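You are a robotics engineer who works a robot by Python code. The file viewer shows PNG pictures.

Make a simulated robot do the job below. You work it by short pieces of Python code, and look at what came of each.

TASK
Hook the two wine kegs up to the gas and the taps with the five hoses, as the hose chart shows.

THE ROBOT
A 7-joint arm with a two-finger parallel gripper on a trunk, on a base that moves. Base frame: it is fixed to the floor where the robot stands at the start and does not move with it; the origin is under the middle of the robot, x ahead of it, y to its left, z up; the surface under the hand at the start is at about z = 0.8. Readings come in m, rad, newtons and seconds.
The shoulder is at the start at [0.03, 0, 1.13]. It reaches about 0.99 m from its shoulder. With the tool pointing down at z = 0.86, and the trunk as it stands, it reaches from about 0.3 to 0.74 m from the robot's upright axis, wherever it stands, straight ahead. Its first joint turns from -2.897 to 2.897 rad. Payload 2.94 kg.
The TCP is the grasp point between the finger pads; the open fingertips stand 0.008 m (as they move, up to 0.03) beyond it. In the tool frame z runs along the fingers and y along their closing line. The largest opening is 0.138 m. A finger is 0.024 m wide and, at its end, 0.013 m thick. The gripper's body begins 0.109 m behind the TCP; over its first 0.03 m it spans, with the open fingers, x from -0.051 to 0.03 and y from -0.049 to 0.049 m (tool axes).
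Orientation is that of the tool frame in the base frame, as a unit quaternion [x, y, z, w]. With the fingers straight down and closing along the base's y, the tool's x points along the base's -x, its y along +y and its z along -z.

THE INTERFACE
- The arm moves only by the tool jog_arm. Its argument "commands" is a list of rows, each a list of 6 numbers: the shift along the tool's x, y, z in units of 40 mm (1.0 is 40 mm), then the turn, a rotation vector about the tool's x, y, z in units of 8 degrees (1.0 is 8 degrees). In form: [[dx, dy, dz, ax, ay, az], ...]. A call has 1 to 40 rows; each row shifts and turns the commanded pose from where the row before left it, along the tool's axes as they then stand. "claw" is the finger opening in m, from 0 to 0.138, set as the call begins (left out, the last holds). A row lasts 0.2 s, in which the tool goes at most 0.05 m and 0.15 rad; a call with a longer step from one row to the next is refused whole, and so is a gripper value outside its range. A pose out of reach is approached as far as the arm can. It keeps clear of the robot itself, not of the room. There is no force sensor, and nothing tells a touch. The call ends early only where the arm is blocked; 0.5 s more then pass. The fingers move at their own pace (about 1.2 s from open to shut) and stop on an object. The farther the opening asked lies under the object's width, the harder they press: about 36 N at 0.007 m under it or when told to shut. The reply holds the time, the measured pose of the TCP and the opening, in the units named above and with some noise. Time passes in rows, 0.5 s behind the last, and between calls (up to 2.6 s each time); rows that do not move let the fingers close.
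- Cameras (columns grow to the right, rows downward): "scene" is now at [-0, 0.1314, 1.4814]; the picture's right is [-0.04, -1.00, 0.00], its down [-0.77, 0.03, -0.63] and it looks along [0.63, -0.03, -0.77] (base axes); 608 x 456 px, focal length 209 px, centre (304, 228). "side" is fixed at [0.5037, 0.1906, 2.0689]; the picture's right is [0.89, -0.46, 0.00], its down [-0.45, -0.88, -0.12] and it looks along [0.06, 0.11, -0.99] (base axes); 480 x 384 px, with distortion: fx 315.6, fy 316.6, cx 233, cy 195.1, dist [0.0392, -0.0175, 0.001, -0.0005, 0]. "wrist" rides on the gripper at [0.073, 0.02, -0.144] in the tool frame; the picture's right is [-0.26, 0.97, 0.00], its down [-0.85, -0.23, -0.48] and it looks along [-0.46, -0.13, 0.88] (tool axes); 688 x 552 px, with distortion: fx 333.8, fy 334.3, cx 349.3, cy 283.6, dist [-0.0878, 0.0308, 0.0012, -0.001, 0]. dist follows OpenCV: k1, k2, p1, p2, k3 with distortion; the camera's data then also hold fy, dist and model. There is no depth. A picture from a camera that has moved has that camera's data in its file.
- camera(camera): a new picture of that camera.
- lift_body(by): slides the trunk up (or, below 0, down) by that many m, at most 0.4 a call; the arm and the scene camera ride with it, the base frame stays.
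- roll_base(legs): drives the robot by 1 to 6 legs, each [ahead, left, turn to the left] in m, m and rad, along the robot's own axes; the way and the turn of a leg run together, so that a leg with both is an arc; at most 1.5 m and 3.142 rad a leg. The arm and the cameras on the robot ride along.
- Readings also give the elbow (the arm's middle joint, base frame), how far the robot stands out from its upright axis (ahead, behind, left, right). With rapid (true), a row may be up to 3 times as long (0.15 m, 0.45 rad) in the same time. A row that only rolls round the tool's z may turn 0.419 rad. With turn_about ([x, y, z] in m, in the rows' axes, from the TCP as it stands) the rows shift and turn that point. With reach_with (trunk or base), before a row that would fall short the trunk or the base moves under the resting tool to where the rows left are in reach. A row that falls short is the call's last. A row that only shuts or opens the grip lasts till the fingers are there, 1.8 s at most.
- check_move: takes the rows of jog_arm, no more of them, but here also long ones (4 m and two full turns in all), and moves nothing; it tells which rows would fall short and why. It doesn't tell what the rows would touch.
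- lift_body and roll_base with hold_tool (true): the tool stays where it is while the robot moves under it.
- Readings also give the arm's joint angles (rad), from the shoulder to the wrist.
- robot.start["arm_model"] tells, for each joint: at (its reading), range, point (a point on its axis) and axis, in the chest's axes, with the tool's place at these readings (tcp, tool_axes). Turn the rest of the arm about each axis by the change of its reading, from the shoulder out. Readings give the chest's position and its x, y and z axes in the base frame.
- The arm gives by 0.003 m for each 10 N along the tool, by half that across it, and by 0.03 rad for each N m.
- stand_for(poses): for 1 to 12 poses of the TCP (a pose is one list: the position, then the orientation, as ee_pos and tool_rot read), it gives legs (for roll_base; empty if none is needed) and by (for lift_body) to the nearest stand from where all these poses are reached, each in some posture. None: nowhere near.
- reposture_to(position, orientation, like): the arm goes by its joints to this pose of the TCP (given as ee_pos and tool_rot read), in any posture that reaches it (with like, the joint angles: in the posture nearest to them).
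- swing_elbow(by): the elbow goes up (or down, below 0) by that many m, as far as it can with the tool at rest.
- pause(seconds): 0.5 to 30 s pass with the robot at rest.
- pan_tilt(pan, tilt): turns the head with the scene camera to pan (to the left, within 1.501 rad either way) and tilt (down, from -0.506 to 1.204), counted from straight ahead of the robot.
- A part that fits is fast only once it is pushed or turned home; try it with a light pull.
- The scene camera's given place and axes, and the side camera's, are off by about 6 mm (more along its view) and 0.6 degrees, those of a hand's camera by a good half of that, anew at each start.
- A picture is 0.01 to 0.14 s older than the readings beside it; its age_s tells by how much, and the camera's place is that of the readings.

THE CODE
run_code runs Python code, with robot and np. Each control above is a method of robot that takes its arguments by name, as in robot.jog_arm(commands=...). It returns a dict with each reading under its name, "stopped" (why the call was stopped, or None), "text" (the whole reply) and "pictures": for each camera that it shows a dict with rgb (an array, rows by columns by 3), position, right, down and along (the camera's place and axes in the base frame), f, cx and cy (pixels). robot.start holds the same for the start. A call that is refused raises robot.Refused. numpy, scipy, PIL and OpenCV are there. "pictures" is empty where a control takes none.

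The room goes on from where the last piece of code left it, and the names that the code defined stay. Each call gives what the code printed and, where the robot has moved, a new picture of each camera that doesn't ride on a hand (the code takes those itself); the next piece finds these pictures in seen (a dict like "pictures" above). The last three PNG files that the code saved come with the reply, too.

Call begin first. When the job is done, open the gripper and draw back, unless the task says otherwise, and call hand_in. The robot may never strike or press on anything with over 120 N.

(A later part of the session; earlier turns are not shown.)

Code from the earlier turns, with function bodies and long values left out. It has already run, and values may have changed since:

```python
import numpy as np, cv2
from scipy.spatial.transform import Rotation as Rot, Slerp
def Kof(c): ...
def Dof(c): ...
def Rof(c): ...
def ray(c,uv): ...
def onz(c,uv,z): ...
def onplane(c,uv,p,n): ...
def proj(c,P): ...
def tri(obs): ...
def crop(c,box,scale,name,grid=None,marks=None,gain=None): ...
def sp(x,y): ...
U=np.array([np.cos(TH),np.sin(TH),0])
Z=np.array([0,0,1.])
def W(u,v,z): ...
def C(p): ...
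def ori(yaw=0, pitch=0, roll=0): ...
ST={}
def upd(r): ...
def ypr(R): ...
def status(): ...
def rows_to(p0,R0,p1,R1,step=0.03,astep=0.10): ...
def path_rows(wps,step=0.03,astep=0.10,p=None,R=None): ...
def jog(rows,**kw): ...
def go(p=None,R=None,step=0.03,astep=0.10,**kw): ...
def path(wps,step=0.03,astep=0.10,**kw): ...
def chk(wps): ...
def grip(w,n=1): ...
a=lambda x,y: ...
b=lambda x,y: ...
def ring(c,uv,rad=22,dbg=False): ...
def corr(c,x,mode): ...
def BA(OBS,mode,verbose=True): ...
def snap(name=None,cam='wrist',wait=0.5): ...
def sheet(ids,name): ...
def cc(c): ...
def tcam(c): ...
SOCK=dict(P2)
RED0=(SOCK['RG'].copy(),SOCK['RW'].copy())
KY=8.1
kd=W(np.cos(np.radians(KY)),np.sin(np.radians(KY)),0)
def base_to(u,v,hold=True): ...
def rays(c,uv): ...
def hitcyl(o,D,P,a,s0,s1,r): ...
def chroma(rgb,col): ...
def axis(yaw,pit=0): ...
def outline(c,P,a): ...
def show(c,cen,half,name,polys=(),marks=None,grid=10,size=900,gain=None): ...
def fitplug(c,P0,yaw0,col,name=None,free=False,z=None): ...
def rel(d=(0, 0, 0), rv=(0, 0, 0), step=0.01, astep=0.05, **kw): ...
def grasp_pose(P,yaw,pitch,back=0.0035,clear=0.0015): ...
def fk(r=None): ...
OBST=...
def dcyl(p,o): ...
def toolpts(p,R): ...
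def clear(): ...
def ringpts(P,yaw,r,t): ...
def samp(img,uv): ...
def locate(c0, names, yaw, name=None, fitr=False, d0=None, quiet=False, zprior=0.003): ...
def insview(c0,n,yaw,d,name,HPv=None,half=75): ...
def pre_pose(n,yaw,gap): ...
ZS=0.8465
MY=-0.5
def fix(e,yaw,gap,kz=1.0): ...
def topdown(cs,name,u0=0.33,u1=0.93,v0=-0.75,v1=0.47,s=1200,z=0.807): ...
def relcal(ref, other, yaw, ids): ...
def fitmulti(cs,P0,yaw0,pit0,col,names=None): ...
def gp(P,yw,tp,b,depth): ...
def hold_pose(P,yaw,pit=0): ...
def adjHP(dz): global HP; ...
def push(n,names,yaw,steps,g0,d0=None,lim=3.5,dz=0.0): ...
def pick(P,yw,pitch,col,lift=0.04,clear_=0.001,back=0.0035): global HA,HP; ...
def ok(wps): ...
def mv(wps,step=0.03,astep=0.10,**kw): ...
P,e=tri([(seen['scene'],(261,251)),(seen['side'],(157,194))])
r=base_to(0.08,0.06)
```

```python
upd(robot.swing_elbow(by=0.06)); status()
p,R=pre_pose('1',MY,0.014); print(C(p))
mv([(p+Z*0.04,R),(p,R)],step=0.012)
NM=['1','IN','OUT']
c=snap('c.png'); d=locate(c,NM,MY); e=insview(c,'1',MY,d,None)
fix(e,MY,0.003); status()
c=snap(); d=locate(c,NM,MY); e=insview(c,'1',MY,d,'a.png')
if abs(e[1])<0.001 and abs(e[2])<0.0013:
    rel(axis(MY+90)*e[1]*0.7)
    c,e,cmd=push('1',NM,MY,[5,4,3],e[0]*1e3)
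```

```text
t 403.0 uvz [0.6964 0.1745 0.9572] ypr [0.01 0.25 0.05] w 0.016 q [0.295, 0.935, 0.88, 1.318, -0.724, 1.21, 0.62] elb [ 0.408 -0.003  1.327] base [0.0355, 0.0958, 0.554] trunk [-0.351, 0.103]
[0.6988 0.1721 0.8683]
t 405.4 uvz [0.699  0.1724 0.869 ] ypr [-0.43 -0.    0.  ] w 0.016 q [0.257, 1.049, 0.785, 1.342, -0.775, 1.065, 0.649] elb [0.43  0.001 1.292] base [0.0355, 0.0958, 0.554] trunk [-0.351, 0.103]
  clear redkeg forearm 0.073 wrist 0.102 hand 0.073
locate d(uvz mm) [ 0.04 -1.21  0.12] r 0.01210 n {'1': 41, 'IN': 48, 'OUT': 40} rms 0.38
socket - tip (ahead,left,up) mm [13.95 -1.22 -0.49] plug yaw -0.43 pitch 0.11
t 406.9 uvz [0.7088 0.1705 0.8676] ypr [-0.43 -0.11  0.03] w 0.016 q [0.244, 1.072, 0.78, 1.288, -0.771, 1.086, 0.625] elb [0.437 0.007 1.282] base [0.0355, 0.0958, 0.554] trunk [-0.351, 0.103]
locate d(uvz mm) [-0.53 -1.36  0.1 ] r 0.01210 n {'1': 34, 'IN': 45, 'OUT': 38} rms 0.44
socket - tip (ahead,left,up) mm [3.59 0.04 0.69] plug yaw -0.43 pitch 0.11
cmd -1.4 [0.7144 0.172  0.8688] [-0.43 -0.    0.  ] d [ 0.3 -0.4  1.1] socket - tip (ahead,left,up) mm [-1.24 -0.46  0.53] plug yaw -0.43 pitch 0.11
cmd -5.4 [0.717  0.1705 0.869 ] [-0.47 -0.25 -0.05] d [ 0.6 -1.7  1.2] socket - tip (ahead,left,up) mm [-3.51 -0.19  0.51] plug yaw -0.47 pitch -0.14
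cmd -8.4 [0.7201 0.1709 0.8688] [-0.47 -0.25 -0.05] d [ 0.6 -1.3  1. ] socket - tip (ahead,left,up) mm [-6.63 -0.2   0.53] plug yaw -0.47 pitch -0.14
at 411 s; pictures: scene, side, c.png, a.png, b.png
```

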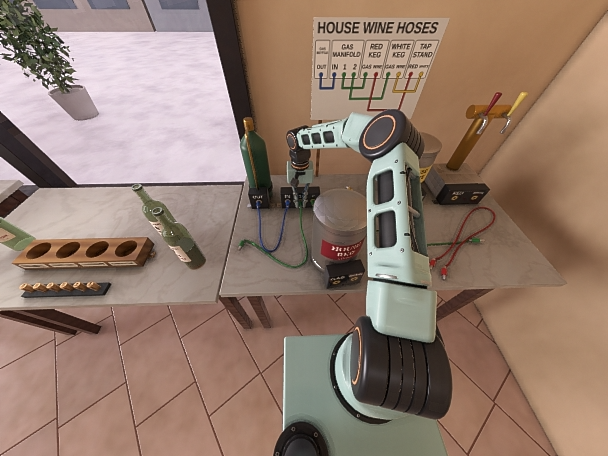

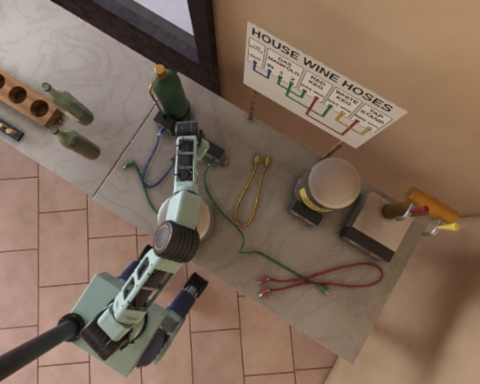

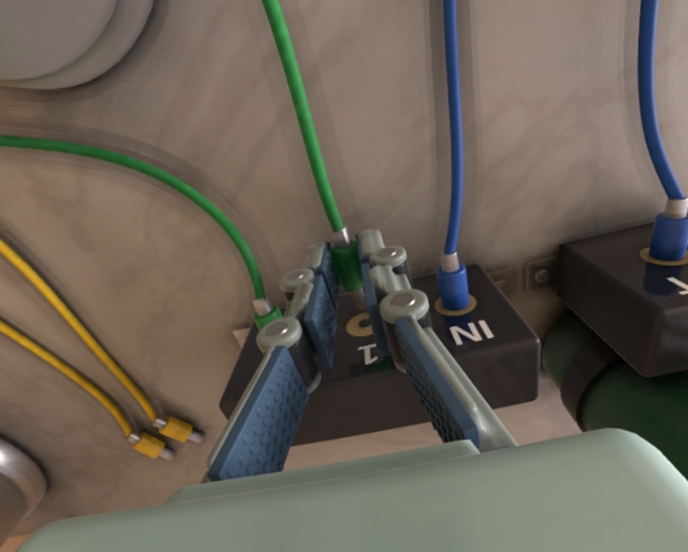

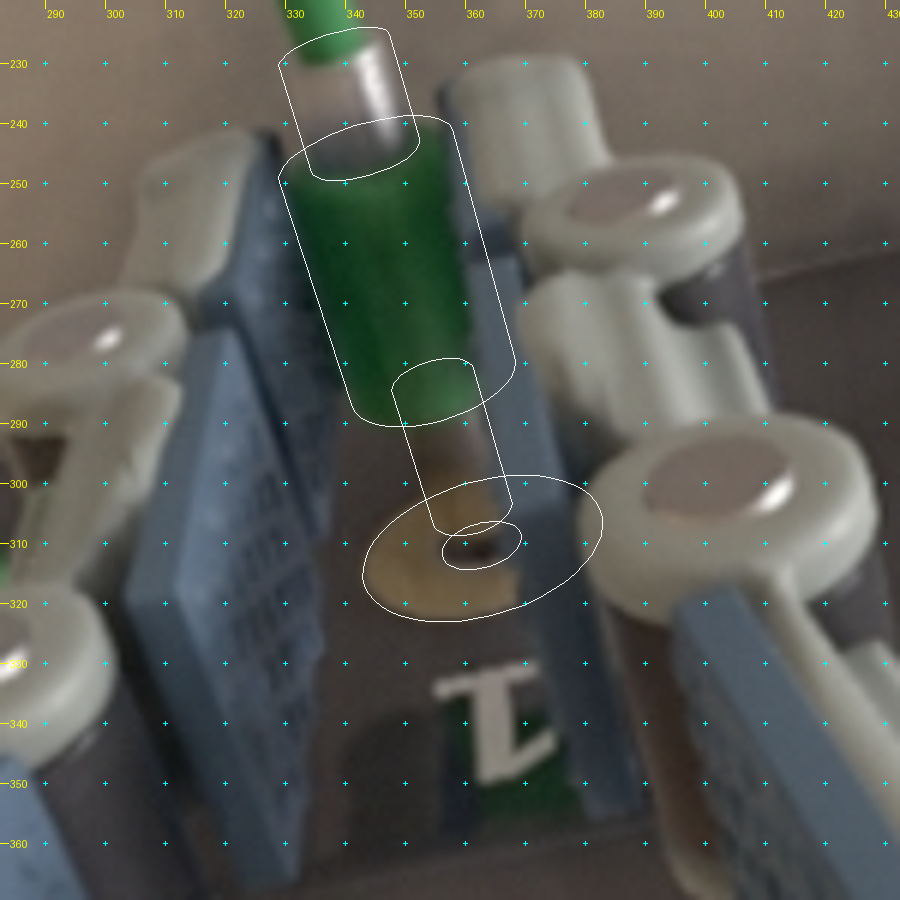

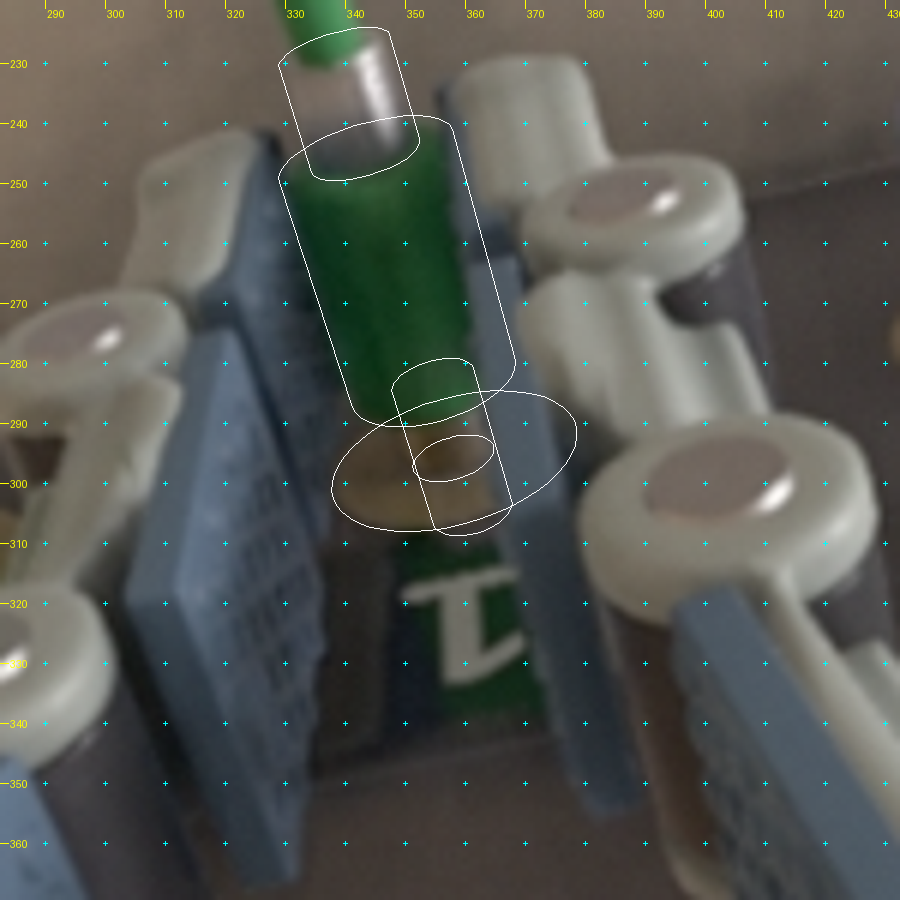

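```python
c,e,cmd=push('1',NM,MY,[3,3,2,2,2,1.5,1.5,1.5],cmd,lim=9.5)
```

```text
cmd -11.4 [0.7214 0.1697 0.8678] [-0.47 -0.39 -0.13] d [ 0.2 -2.5 -0.2] socket - tip (ahead,left,up) mm [-8.3  -0.22  0.42] plug yaw -0.47 pitch -0.28
cmd -14.4 [0.7225 0.1716 0.869 ] [-0.43 -0.5  -0.1 ] d [-0.  -0.6  1.6] socket - tip (ahead,left,up) mm [-9.58 -0.33  1.06] plug yaw -0.43 pitch -0.39
cmd -16.4 [0.7235 0.1721 0.8696] [-0.21 -0.87 -0.11] d [-0.4 -0.   2. ] socket - tip (ahead,left,up) mm [-10.76  -0.32   1.07] plug yaw -0.21 pitch -0.75
cmd -18.4 [0.727  0.1712 0.8677] [-0.32 -0.72 -0.03] d [ 0.5 -1.   0.4] socket - tip (ahead,left,up) mm [-13.45  -0.4    1.22] plug yaw -0.32 pitch -0.61
cmd -20.4 [0.7276 0.1708 0.8699] [-0.32 -0.61 -0.06] d [-0.3 -1.4  2.6] socket - tip (ahead,left,up) mm [-14.85  -0.42   1.23] plug yaw -0.32 pitch -0.50
cmd -21.9 [0.7279 0.1708 0.87  ] [-0.32 -0.72 -0.03] d [-0.4 -1.5  2.9] socket - tip (ahead,left,up) mm [-15.21  -0.47   1.45] plug yaw -0.32 pitch -0.61
cmd -23.4 [0.728  0.1708 0.87  ] [-0.32 -0.98 -0.08] d [-0.4 -1.5  2.7] socket - tip (ahead,left,up) mm [-15.23  -0.47   1.37] plug yaw -0.32 pitch -0.86
cmd -24.9 [0.7282 0.1709 0.8701] [-0.43 -1.23 -0.13] d [ 0.  -1.3  2.6] socket - tip (ahead,left,up) mm [-14.89  -0.38   1.37] plug yaw -0.44 pitch -1.11
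at 419 s; pictures: scene, side, b.png
```

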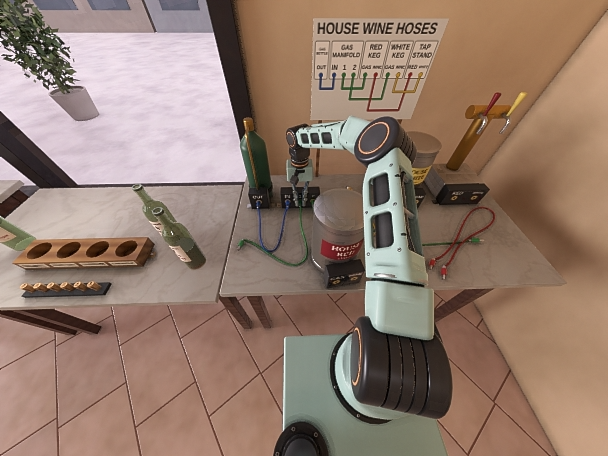

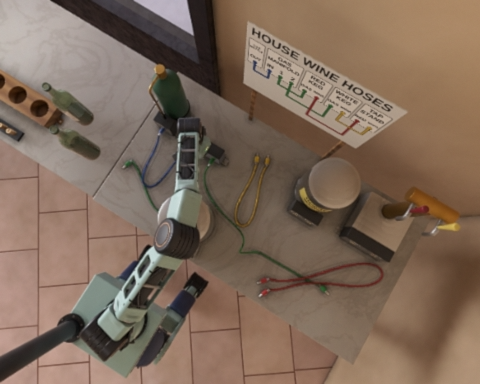

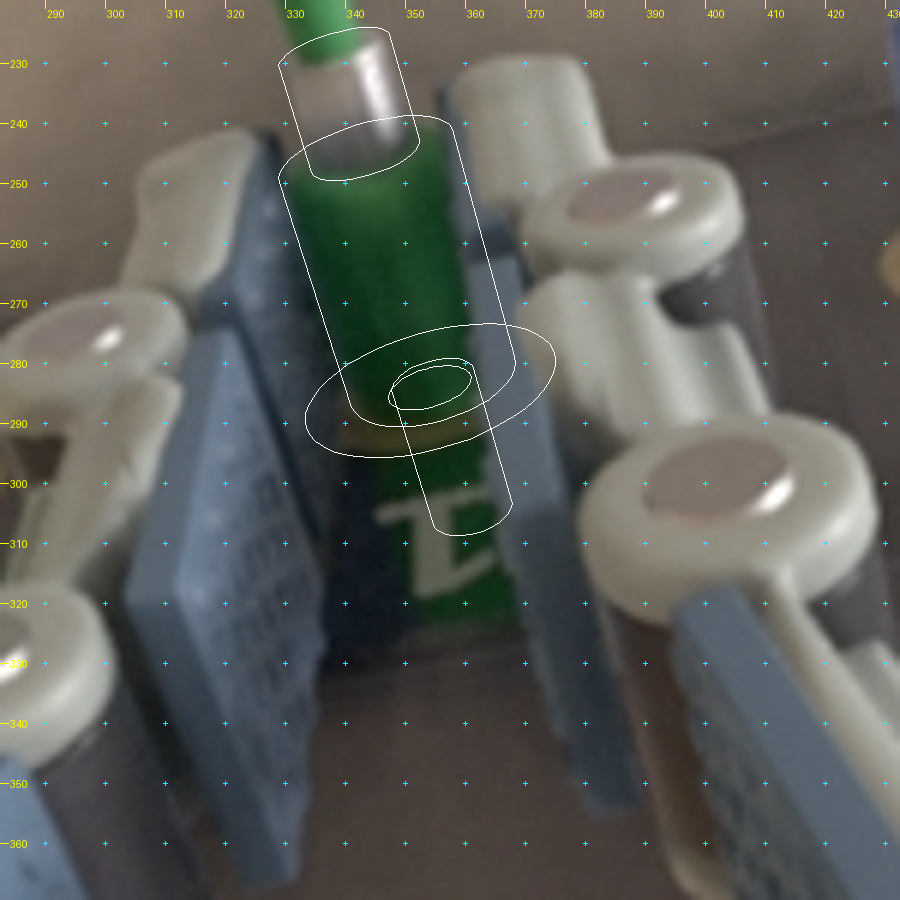

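```python
c,e,cmd=push('1',NM,MY,[-8.5,-4],cmd,lim=20)
rel(axis(MY)*0.004,step=0.002)
grip(0.030,2)
rel(Z*0.06,step=0.015); status()
c=snap(); show(c,proj(cc(c),SOCK['1']-U*0.02),120,'a.png',gain=0.8)
mv([(W(0.70,0.20,1.0),ori(0,0)),(W(0.56,0.28,1.12),ori(0,0))])
grip(0.138)
mv([(W(0.48,0.26,1.12),ori(0,0))])
c=snap('c.png'); topdown([c],'b.png',u0=0.30,u1=0.85,v0=-0.25,v1=0.55,s=1700)
```

```text
cmd -16.4 [0.7278 0.1708 0.8697] [-0.32 -0.11  0.03] d [-0.3 -1.4  2.9] socket - tip (ahead,left,up) mm [-15.3   -0.49   1.48] plug yaw -0.32 pitch 0.00
cmd -12.4 [0.7276 0.1708 0.8695] [-0.32  0.25  0.05] d [-0.5 -1.4  2.7] socket - tip (ahead,left,up) mm [-15.38  -0.5    1.28] plug yaw -0.32 pitch 0.37
t 424.9 uvz [0.7273 0.1714 0.9289] ypr [-0.43  0.03  0.11] w 0.0306 q [0.229, 1.035, 0.819, 1.162, -0.73, 1.227, 0.564] elb [0.426 0.011 1.294] base [0.0355, 0.0958, 0.554] trunk [-0.351, 0.103]
t 427.8 uvz [0.5611 0.2786 1.12  ] ypr [ 0.04  0.22 -0.06] w 0.0306 q [0.267, 0.532, 1.049, 1.508, -0.469, 1.368, 0.808] elb [0.308 0.036 1.431] base [0.0355, 0.0958, 0.554] trunk [-0.351, 0.103]
t 430.0 uvz [0.4811 0.2624 1.1188] ypr [ 0.04  0.22 -0.06] w 0.1382 q [0.517, 0.295, 1.21, 1.805, -0.293, 1.243, 0.768] elb [0.226 0.034 1.471] base [0.0355, 0.0958, 0.554] trunk [-0.351, 0.103]
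at 430 s; pictures: scene, side, a.png, c.png, b.png
```

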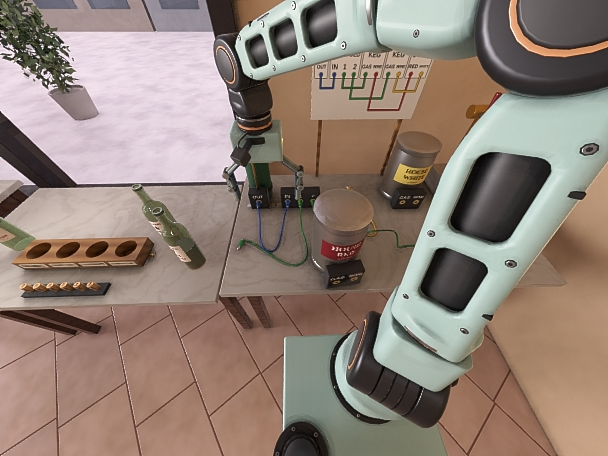

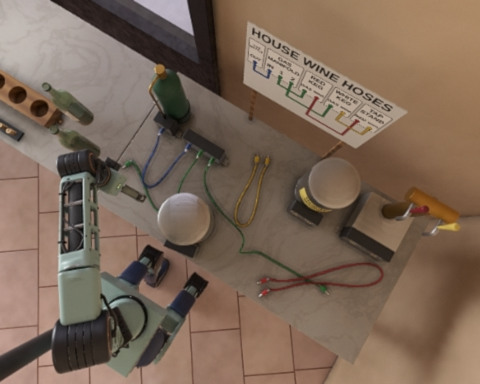

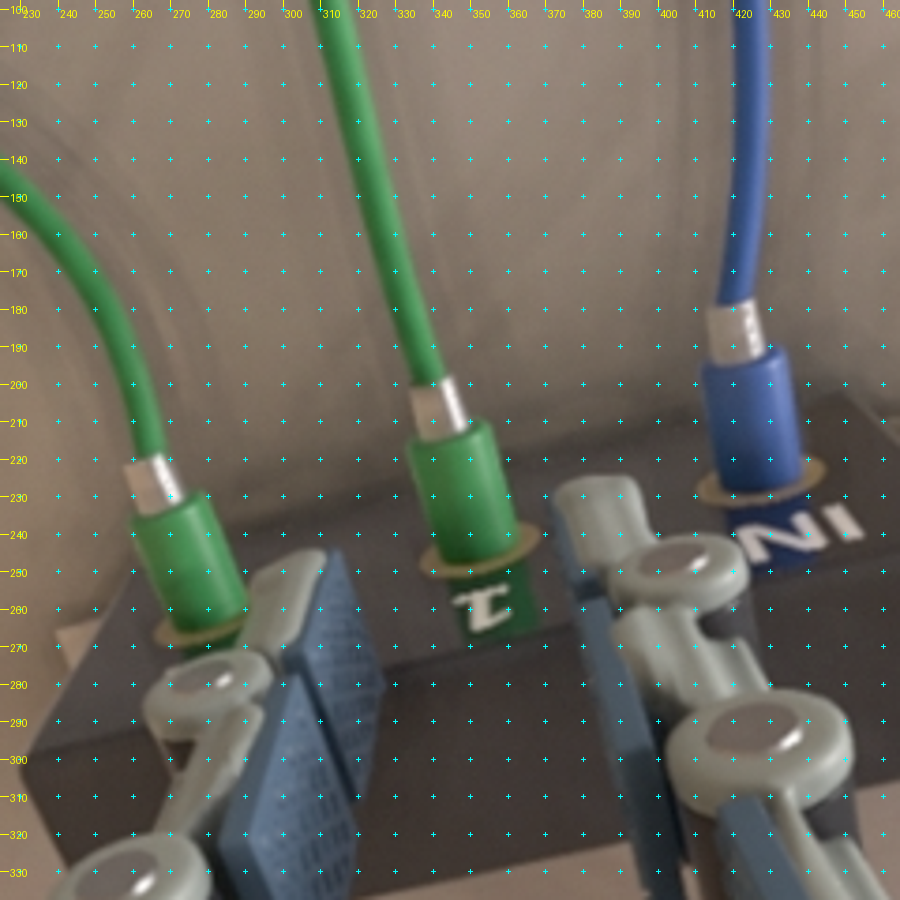

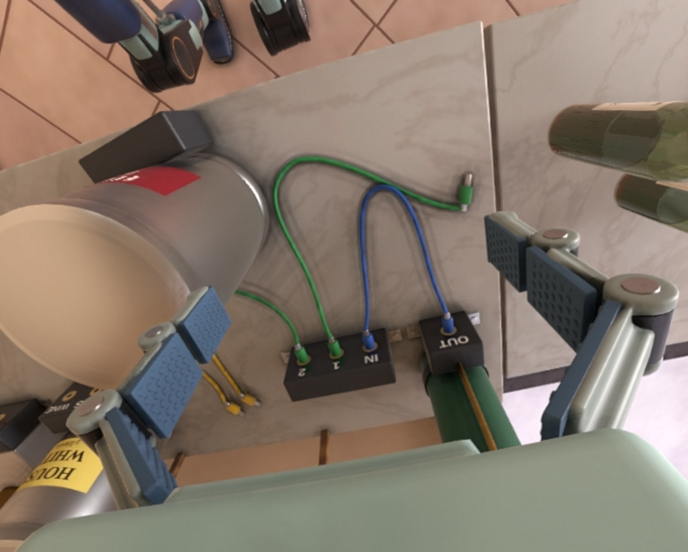

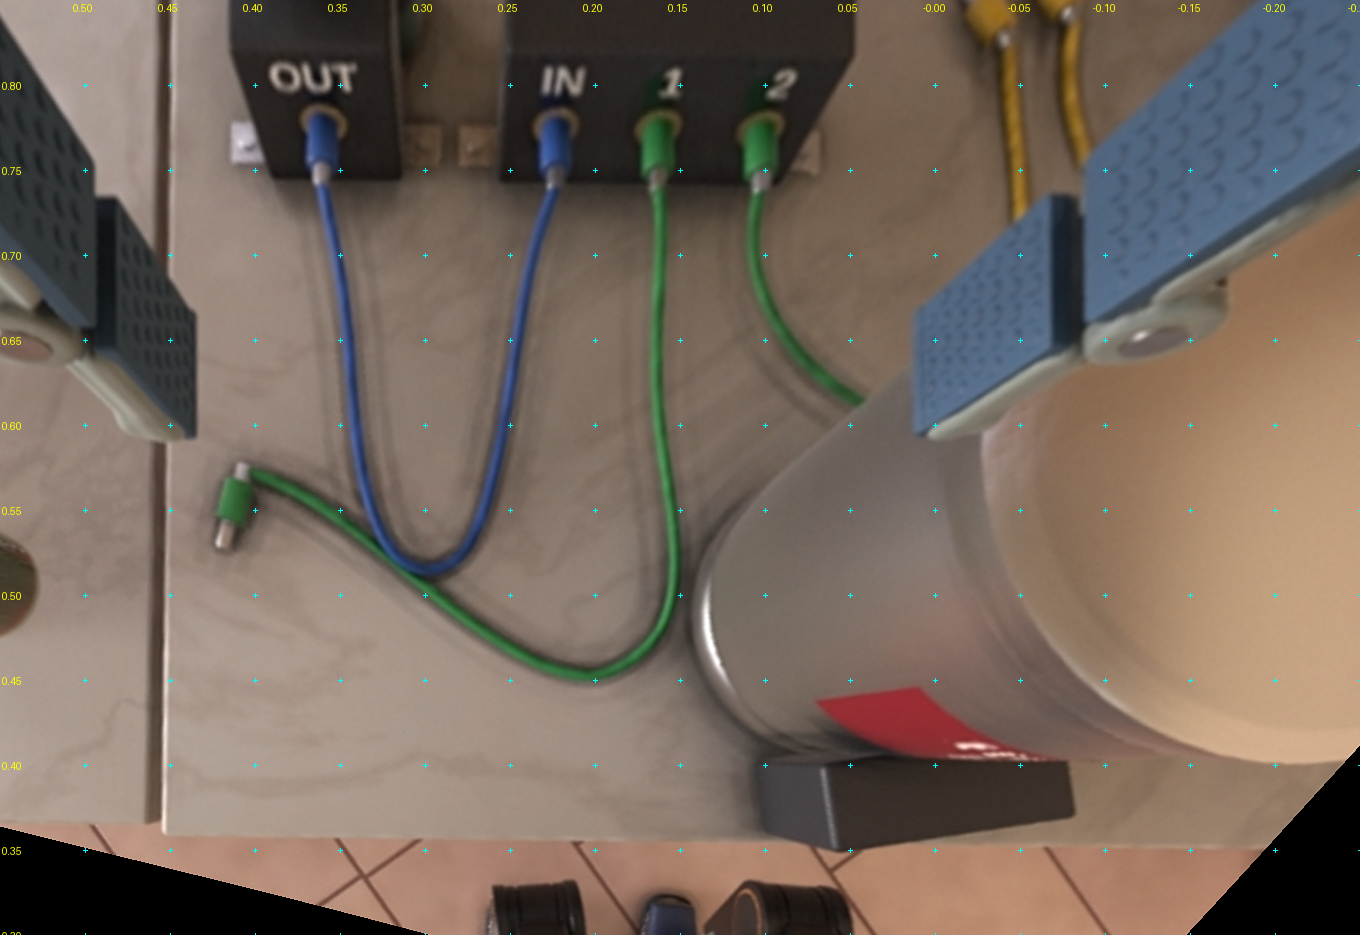

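```python
mv([(W(0.36,0.22,1.14),ori(0,0))])
base_to(-0.17,0.0)
Rk=ori(KY,30)
mv([(W(0.30,0.05,1.10),ori(KY,20)),(W(0.30,0.03,0.97),Rk)])
m=W(0.3652,0.0385,ZS)
for n,k in [('RW',-1),('RG',1)]: SOCK[n]=m+axis(KY+90)*0.030*k
pg=m+kd*0.024; pg[2]=0.847
mv([(pg-Rk[:,2]*0.075,Rk)])
c=snap('a.png'); d=locate(c,['RG','RW'],KY)
for n in ['RG','RW']:
    p,e=ring(c,proj(cc(c),SOCK[n])); P=onz(cc(c),p,ZS); print(n,C(P),ST['R'].T@(P-ST['p']))
```

```text
t 432.4 uvz [0.3598 0.2189 1.14  ] ypr [ 0.04  0.22 -0.06] w 0.1382 q [1.274, 0.513, 2.204, 2.122, -0.419, 1.36, 1.084] elb [ 0.184 -0.079  1.454] base [0.0355, 0.0958, 0.554] trunk [-0.351, 0.103]
t 438.1 uvz [0.3628 0.219  1.1406] ypr [-0.21 -0.14 -0.08] w 0.1382 q [0.218, 0.716, 1.148, 1.258, -0.642, 1.55, 0.827] elb [ 0.115 -0.026  1.396] base [-0.1428, -0.0843, 0.547] trunk [-0.351, 0.102]
base uv [-0.1658  0.0039  0.    ] [0.58, 0.283, 0.316, 0.283]
t 441.0 uvz [0.2995 0.0293 0.9702] ypr [ 8.12 30.16  0.13] w 0.1382 q [0.853, 0.232, 0.953, 2.433, -1.262, 0.136, 1.11] elb [-0.047 -0.058  1.477] base [-0.1429, -0.0844, 0.547] trunk [-0.351, 0.102]
t 442.3 uvz [0.3505 0.0386 0.9117] ypr [ 8.07 29.73 -0.33] w 0.1382 q [0.653, 0.552, 0.817, 2.292, -1.862, 0.325, 1.616] elb [ 0.041 -0.111  1.426] base [-0.1429, -0.0844, 0.547] trunk [-0.351, 0.102]
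  clear redkeg forearm 0.147 wrist 0.103 hand 0.062
locate d(uvz mm) [-1.08  1.64 -0.54] r 0.01210 n {'RG': 72, 'RW': 72} rms 0.20
RG [0.3596 0.0697 0.8465] [0.0211 0.0299 0.0633]
RW [0.3684 0.0105 0.8465] [ 0.0209 -0.03    0.0638]
at 443 s; pictures: scene, side, a.png
```

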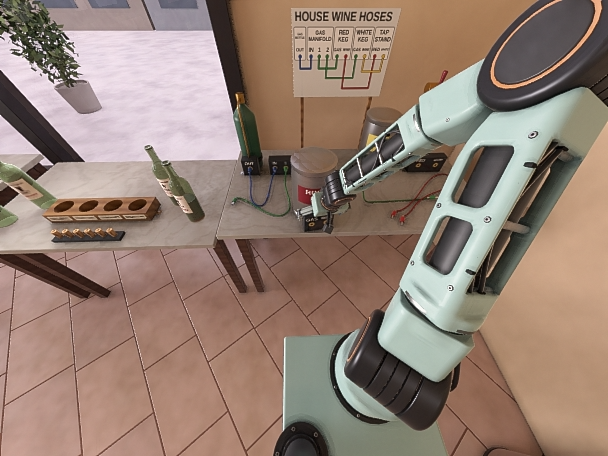

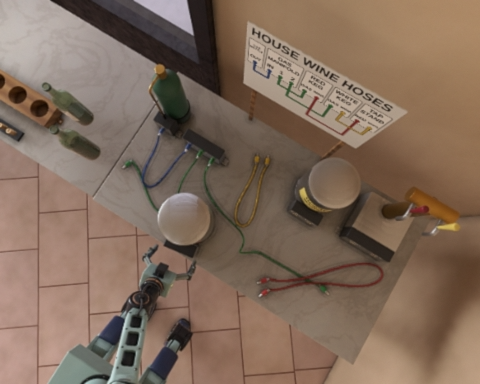

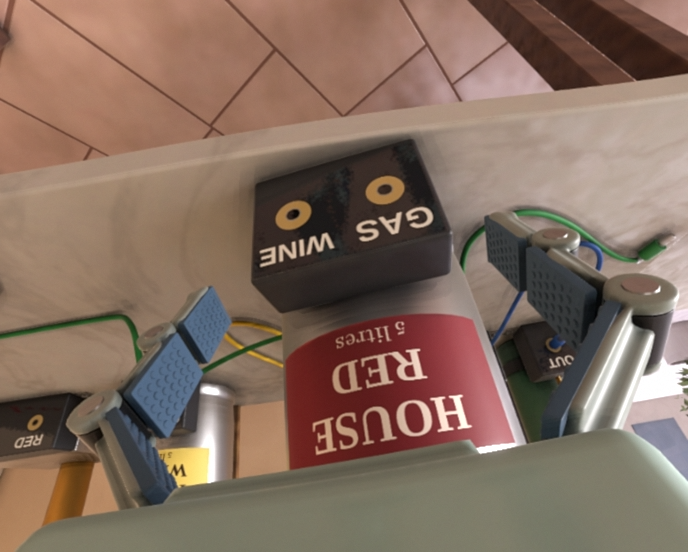

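```python
upd(robot.swing_elbow(by=-0.06)); status()
go(pg+d*np.array([1,1,0]),Rk,step=0.015); status()
grip(0.10,2); status(); p0=ST['p'].copy()
c=snap('a.png')
pd=axis(4)
rel(pd*0.066,step=0.005); status(); print(C(ST['p']-p0))
s=robot.camera(camera='side')['pictures']['side']; crop(s,(120,110,290,270),7,'b.png')
```

```text
t 443.9 uvz [0.3515 0.0373 0.912 ] ypr [ 8.07 29.73 -0.33] w 0.1382 q [0.915, 0.806, 1.169, 2.29, -1.827, 0.623, 1.431] elb [ 0.052 -0.194  1.37 ] base [-0.1429, -0.0844, 0.547] trunk [-0.351, 0.102]
t 445.3 uvz [0.3876 0.0426 0.8454] ypr [ 8.08 29.89  0.11] w 0.1382 q [0.78, 1.011, 1.025, 2.159, -2.026, 0.665, 1.504] elb [ 0.106 -0.202  1.305] base [-0.1429, -0.0844, 0.547] trunk [-0.351, 0.102]
t 446.3 uvz [0.3878 0.0423 0.8456] ypr [ 8.09 30.47  0.01] w 0.1198 q [0.784, 1.014, 1.026, 2.166, -2.051, 0.672, 1.522] elb [ 0.104 -0.205  1.306] base [-0.1428, -0.0844, 0.547] trunk [-0.351, 0.102]
t 450.0 uvz [0.4452 0.0485 0.843 ] ypr [ 8.05 29.05 -0.09] w 0.1198 q [0.677, 1.058, 0.983, 1.944, -1.843, 0.634, 1.299] elb [ 0.132 -0.182  1.29 ] base [-0.1428, -0.0844, 0.547] trunk [-0.351, 0.102]
[ 0.0574  0.0062 -0.0026]
at 450 s; pictures: scene, side, a.png, b.png
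```

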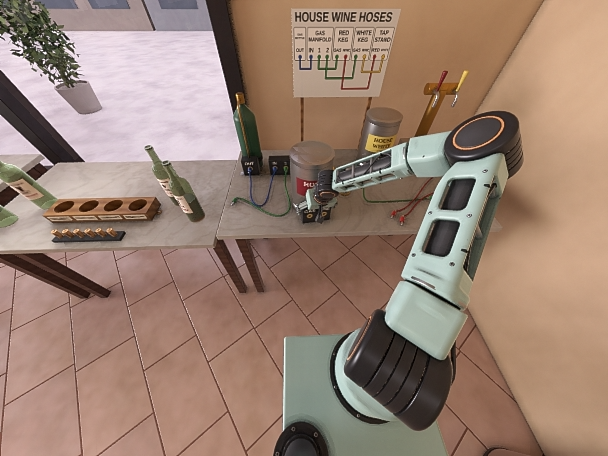

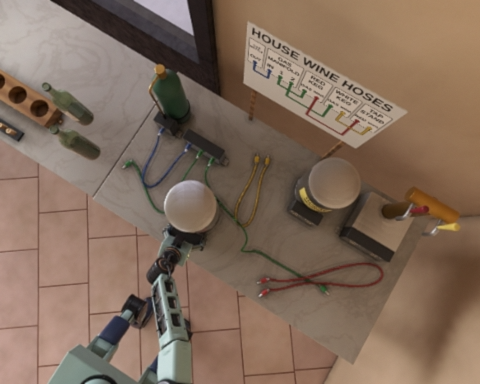

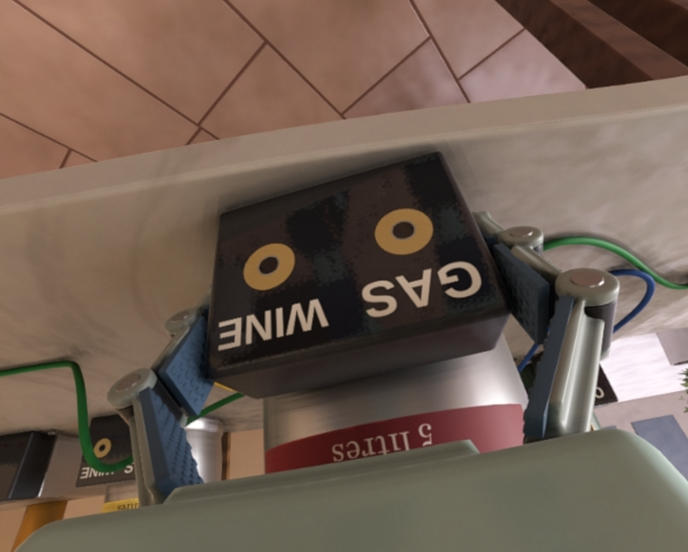

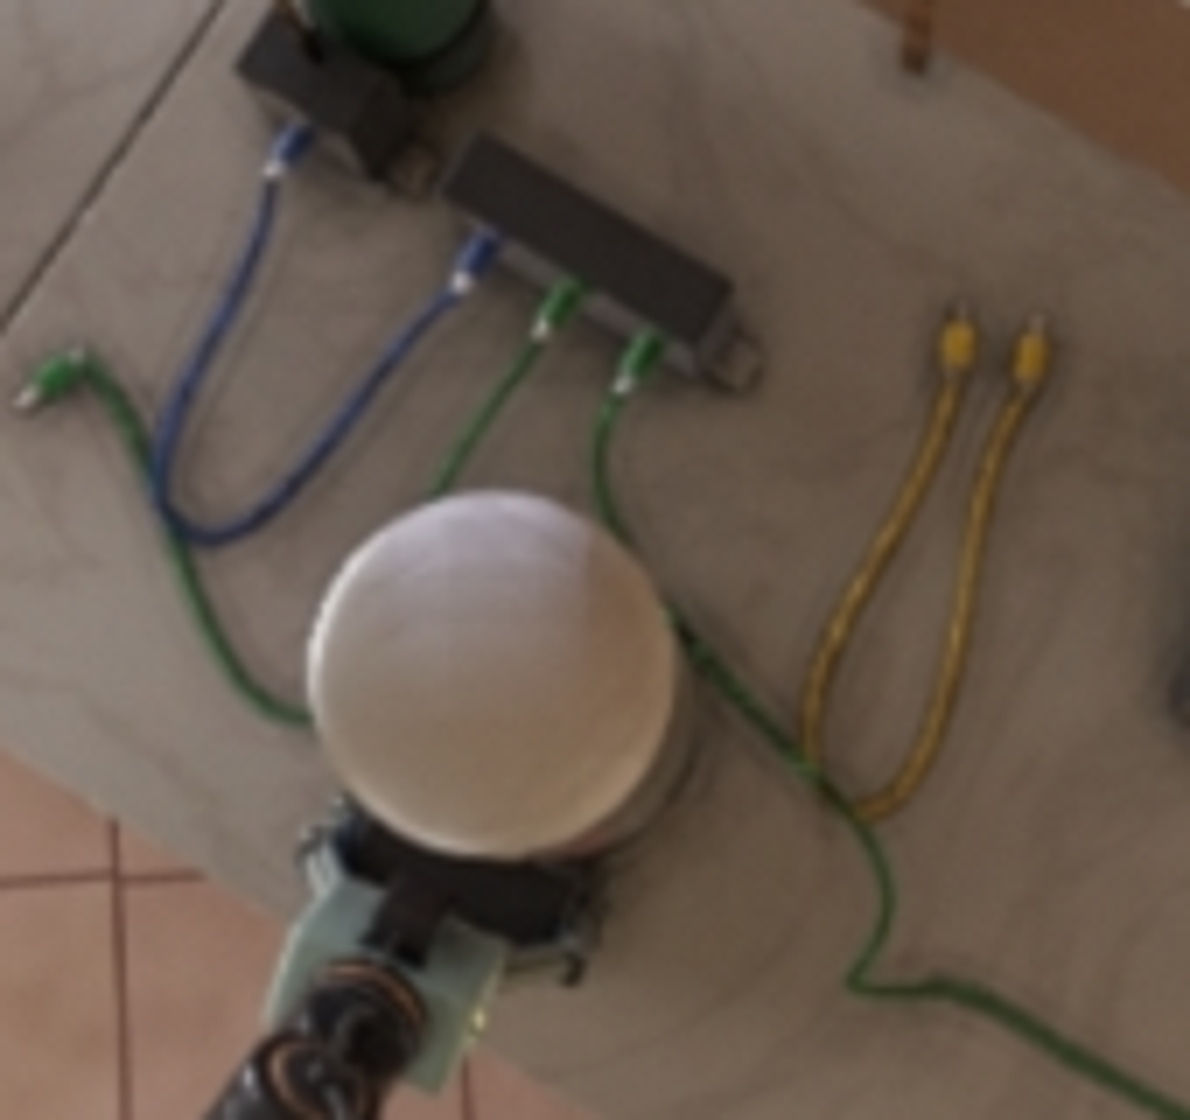

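```python
rel(pd*0.043,step=0.004); status(); print(C(ST['p']-p0))
rel(-pd*0.007+Z*0.001,step=0.004); status()
grip(0.138,2)
rel(-ST['R'][:,2]*0.07,step=0.015); status()
c=snap('a.png')
RK=[]
for n in ['RG','RW']:
    p,e=ring(c,proj(cc(c),SOCK[n]+pd*0.10)); P=onz(cc(c),p,ZS); print(n,C(P)); RK.append(P)
dd=C(RK[0]-RK[1]); KY2=np.degrees(np.arctan2(-dd[0],dd[1])); print('yaw',KY2,np.linalg.norm(dd),'offset from start',C((RK[0]+RK[1]-RED0[0]-RED0[1])/2))
s=robot.camera(camera='side')['pictures']['side']; crop(s,(120,110,290,270),7,'b.png')
```

```text
t 452.8 uvz [0.4885 0.0533 0.8415] ypr [ 8.23 28.9   0.17] w 0.1198 q [0.613, 1.103, 0.965, 1.782, -1.717, 0.625, 1.143] elb [ 0.151 -0.167  1.274] base [-0.1429, -0.0844, 0.547] trunk [-0.351, 0.102]
[ 0.1007  0.011  -0.0041]
t 453.5 uvz [0.4887 0.0532 0.8415] ypr [ 8.26 29.39  0.11] w 0.1198 q [0.618, 1.096, 0.962, 1.798, -1.749, 0.618, 1.176] elb [ 0.147 -0.168  1.278] base [-0.1427, -0.0842, 0.547] trunk [-0.351, 0.102]
t 455.8 uvz [0.4563 0.045  0.9094] ypr [ 8.2  30.11 -0.  ] w 0.1375 q [0.737, 0.942, 1.082, 1.936, -1.627, 0.644, 1.131] elb [ 0.106 -0.181  1.326] base [-0.1428, -0.0844, 0.547] trunk [-0.351, 0.102]
RG [0.4488 0.0738 0.8465]
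RW [0.4566 0.0142 0.8465]
yaw 7.405913604864242 0.0601069629337492 offset from start [-0.0439 -0.013  -0.0002]
at 456 s; pictures: scene, side, a.png, b.png
```

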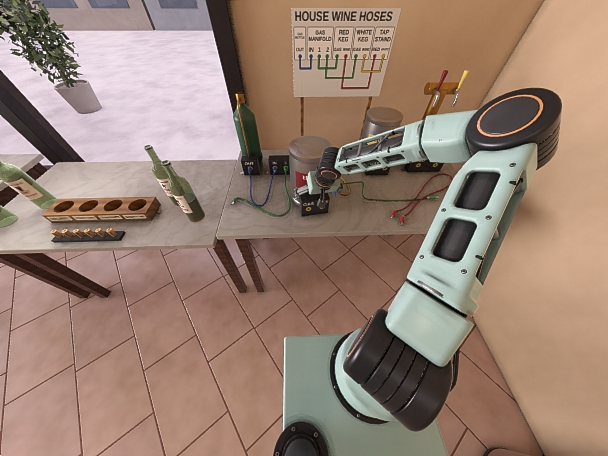

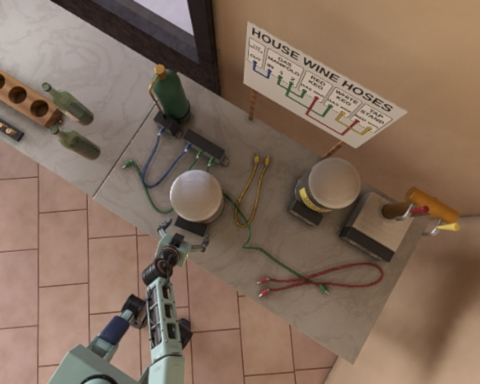

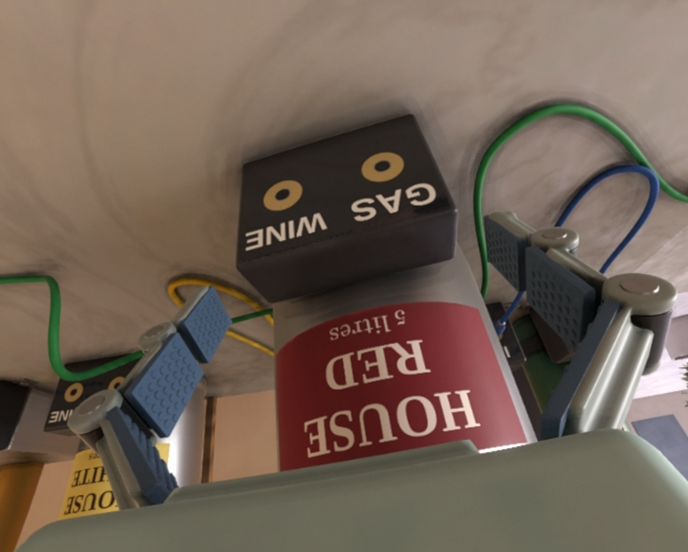

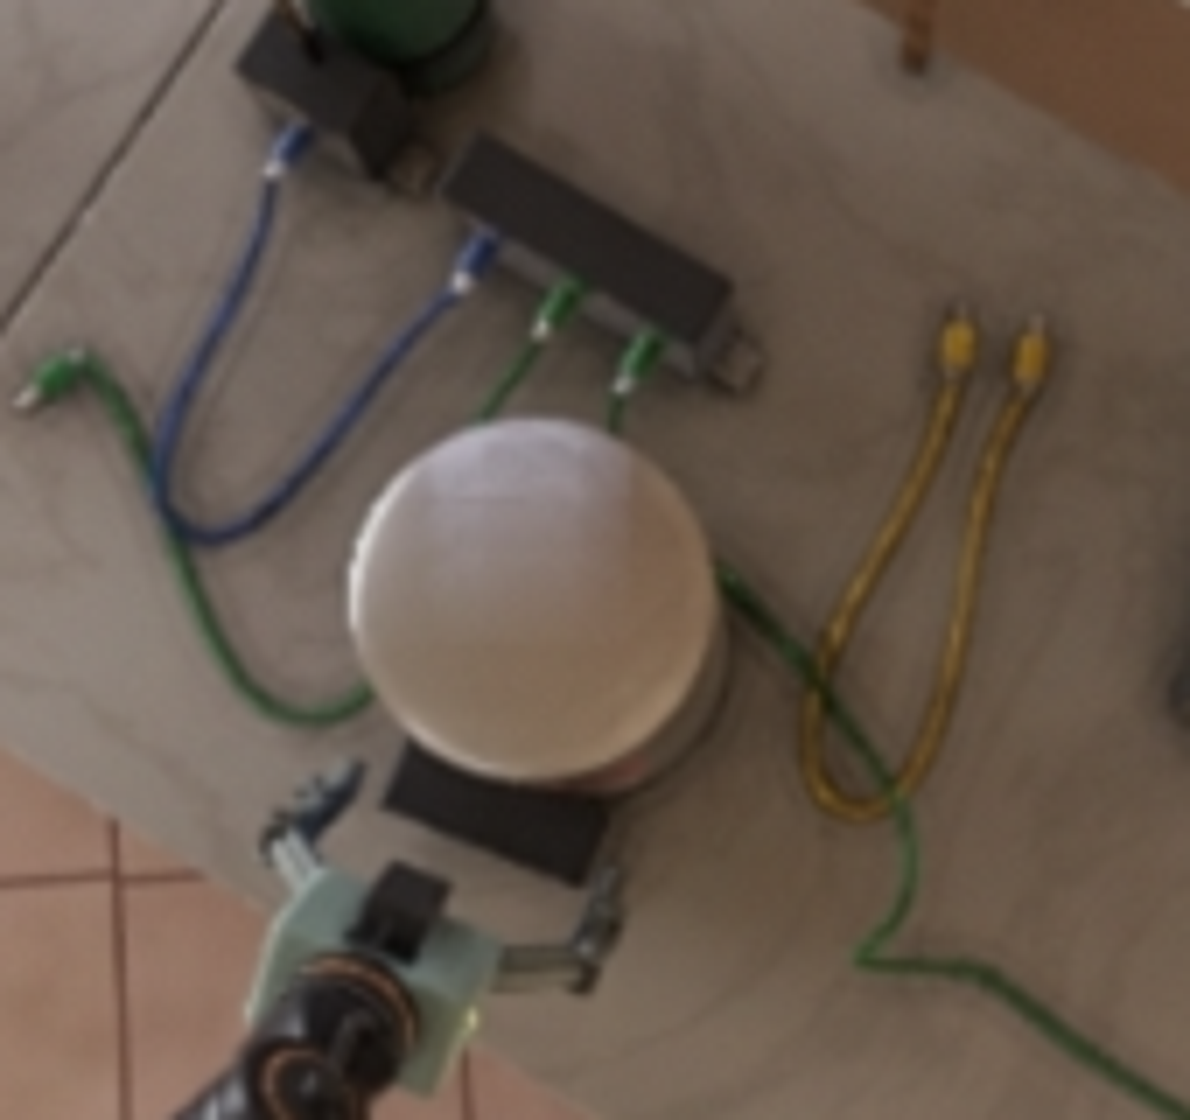

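```python
m=(RK[0]+RK[1])/2; kd2=axis(KY2); Rk=ori(KY2,31)
pg=m+kd2*0.020; pg[2]=0.848
go(pg,Rk,step=0.015); status()
grip(0.10,2); status(); p0=ST['p'].copy()
def kegnow(guess):
    c=snap('a.png'); RK=[]
    for k in (1,-1):
        p,e=ring(c,proj(cc(c),guess+axis(KY2+90)*0.03*k),rad=40); RK.append(onz(cc(c),p,ZS))
    dd=C(RK[0]-RK[1]); y=np.degrees(np.arctan2(-dd[0],dd[1])); m=(RK[0]+RK[1])/2
    print('keg block',C(m),'yaw %.1f'%y,'spacing %.4f'%np.linalg.norm(dd),'offset from start',C(m-(RED0[0]+RED0[1])/2)); return m,y
m,y=kegnow(m)
rel(kd2*0.027+Z*0.002,step=0.004); status(); print(C(ST['p']-p0))
m,y=kegnow(m+kd2*0.018)
```

```text
t 457.8 uvz [0.4736 0.0489 0.8465] ypr [ 7.82 30.79  0.23] w 0.1375 q [0.658, 1.082, 0.981, 1.874, -1.848, 0.623, 1.281] elb [ 0.139 -0.181  1.285] base [-0.1429, -0.0844, 0.547] trunk [-0.351, 0.102]
t 458.7 uvz [0.4724 0.049  0.8476] ypr [ 7.84 30.82  0.34] w 0.12 q [0.661, 1.082, 0.981, 1.878, -1.848, 0.62, 1.279] elb [ 0.135 -0.18   1.283] base [-0.1429, -0.0843, 0.547] trunk [-0.351, 0.102]
keg block [0.4501 0.0457 0.8465] yaw 8.4 spacing 0.0601 offset from start [-0.0466 -0.0113 -0.0002]
t 461.0 uvz [0.4894 0.0488 0.8461] ypr [ 8.13 29.96  0.32] w 0.12 q [0.627, 1.101, 0.97, 1.792, -1.754, 0.618, 1.175] elb [ 0.14  -0.169  1.277] base [-0.1428, -0.0844, 0.547] trunk [-0.351, 0.102]
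[ 0.017  -0.0001 -0.0015]
keg block [0.4634 0.0455 0.8465] yaw 7.9 spacing 0.0597 offset from start [-0.0333 -0.0115 -0.0002]
at 462 s; pictures: scene, side, a.png
```

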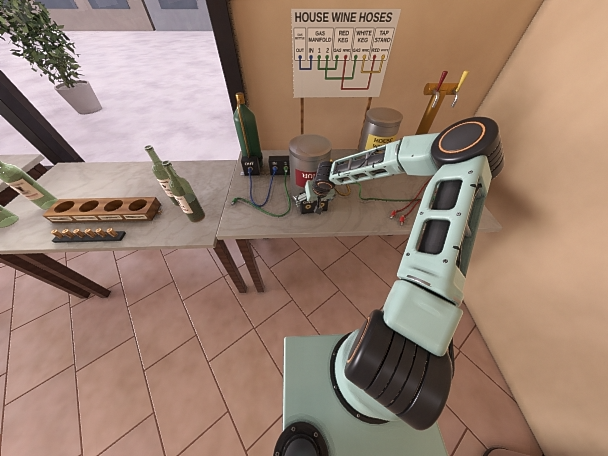

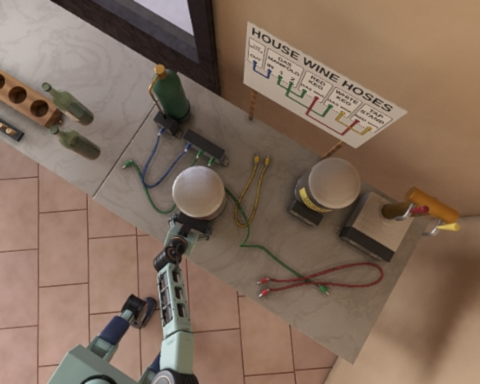

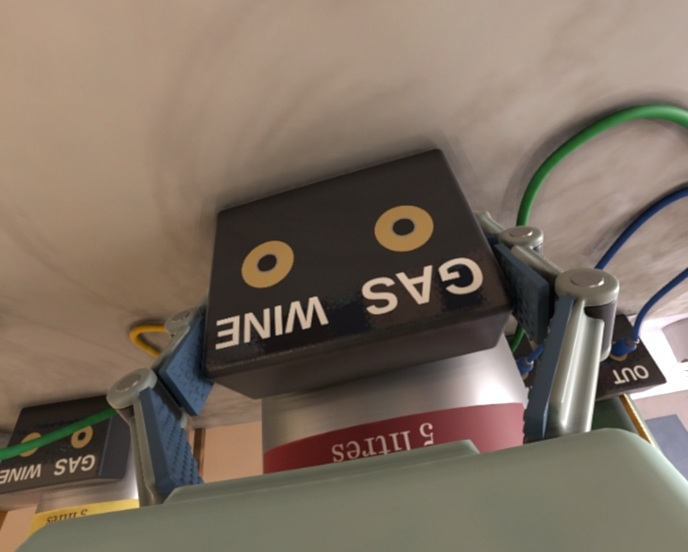

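```python
rel(kd2*0.008,step=0.004); status()
rel(-kd2*0.009,step=0.004); grip(0.138,2)
rel(-ST['R'][:,2]*0.07,step=0.015); status()
m,y=kegnow(m+kd2*0.007); KM,KY2=m,y
kcen=C(m+axis(y)*0.126); OBST['redkeg'][:2]=kcen[:2]; print(kcen)
mv([(W(0.38,0.04,1.0),ori(5,25)),(W(0.38,0.10,1.15),ori(0,10))])
base_to(0.08,0.08)
mv([(W(0.60,0.22,1.13),ori(-40,0)),(W(0.69,0.23,1.03),ori(-80,10))])
c=snap('b.png')
```

```text
t 462.4 uvz [0.499  0.0513 0.847 ] ypr [ 7.88 29.95  0.38] w 0.12 q [0.611, 1.112, 0.969, 1.756, -1.723, 0.62, 1.138] elb [ 0.15  -0.17   1.276] base [-0.1429, -0.0844, 0.547] trunk [-0.351, 0.102]
t 465.5 uvz [0.4625 0.0453 0.9095] ypr [ 7.36 31.15  0.35] w 0.1376 q [0.726, 0.941, 1.066, 1.929, -1.656, 0.63, 1.173] elb [ 0.104 -0.18   1.331] base [-0.1428, -0.0844, 0.547] trunk [-0.351, 0.102]
keg block [0.4724 0.0476 0.8465] yaw 7.8 spacing 0.0599 offset from start [-0.0243 -0.0094 -0.0002]
[0.5972 0.0648 0.8465]
t 468.7 uvz [0.3786 0.1006 1.1495] ypr [ 0.37  9.99 -0.14] w 0.1376 q [0.7, 0.689, 1.463, 1.538, -0.808, 1.401, 0.761] elb [ 0.062 -0.123  1.404] base [-0.1429, -0.0844, 0.547] trunk [-0.351, 0.102]
t 474.3 uvz [0.3758 0.0973 1.1503] ypr [-0.21 10.11 -0.12] w 0.1376 q [1.655, 0.822, 2.402, 2.262, -0.658, 1.449, 0.941] elb [ 0.102 -0.171  1.394] base [0.0234, 0.1015, 0.541] trunk [-0.351, 0.103]
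base uv [0.0735 0.0738 0.    ] [0.329, 0.283, 0.283, 0.321]
err (array([-0.0028,  0.002 , -0.0009]), array([0.2496, 0.0985, 0.2235]))
t 478.1 uvz [0.6872 0.232  1.0291] ypr [-80.26   9.9   -0.21] w 0.1376 q [0.054, 0.862, 0.791, 1.15, -0.74, 1.435, 2.087] elb [0.397 0.077 1.345] base [0.0234, 0.1015, 0.541] trunk [-0.351, 0.103]
  clear gas forearm 0.123 wrist 0.088 hand 0.070
  clear pipe forearm 0.139 wrist 0.098 hand 0.057
at 479 s; pictures: scene, side, a.png, b.png
```

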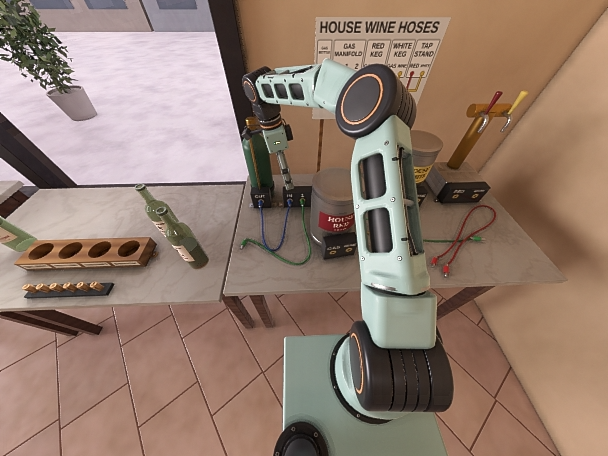

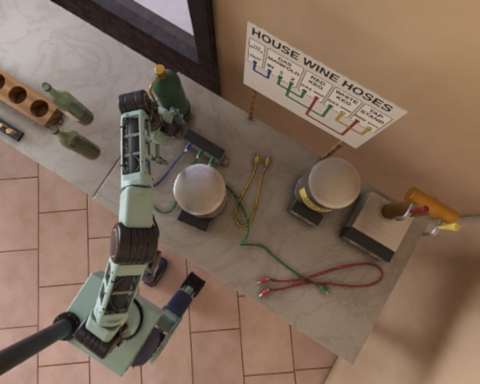

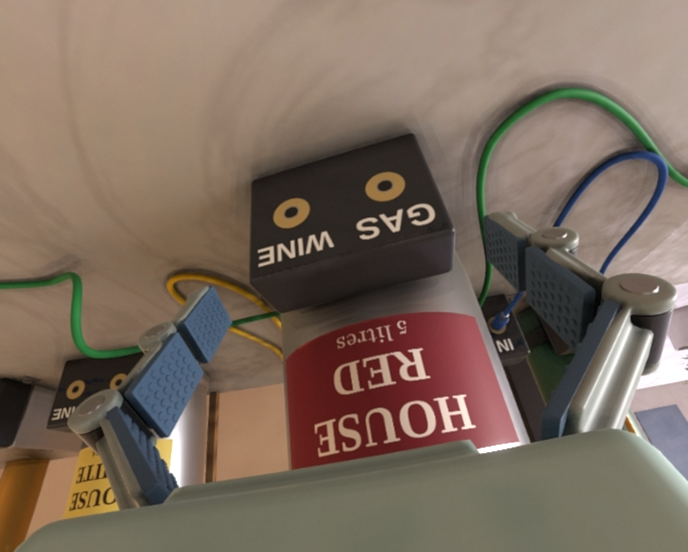

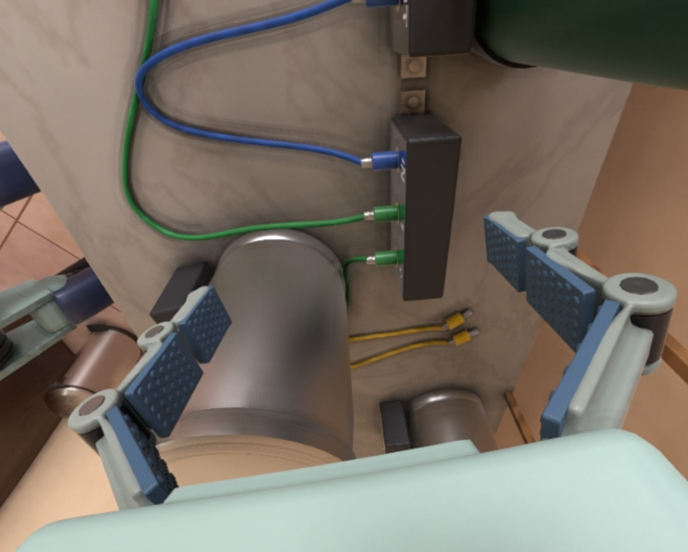

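```python
crop(c,(300,140,470,330),6,'a.png',gain=0.8)
grip(0.04)
mv([(W(0.62,0.30,1.0),ori(0,5)),(W(0.57,0.39,0.93),ori(60,10))])
cA=snap('b.png')
P,yw=fitplug(cA,W(0.557,0.411,0.81),165,'g','c.png')
```

```text
t 485.5 uvz [0.571  0.3894 0.9299] ypr [60.29  9.81 -0.11] w 0.04 q [0.211, 1.054, 1.244, 1.679, -1.107, 1.068, 0.246] elb [0.424 0.037 1.298] base [0.0234, 0.1015, 0.541] trunk [-0.351, 0.103]
  clear bottle forearm 0.129 wrist 0.106 hand 0.074
plug [0.5534 0.41   0.809 ] yaw 164.1 pit 0.0 loss 296.0 in tool [0.0112 0.0257 0.1207]
at 486 s; pictures: scene, side, a.png, b.png, c.png
```

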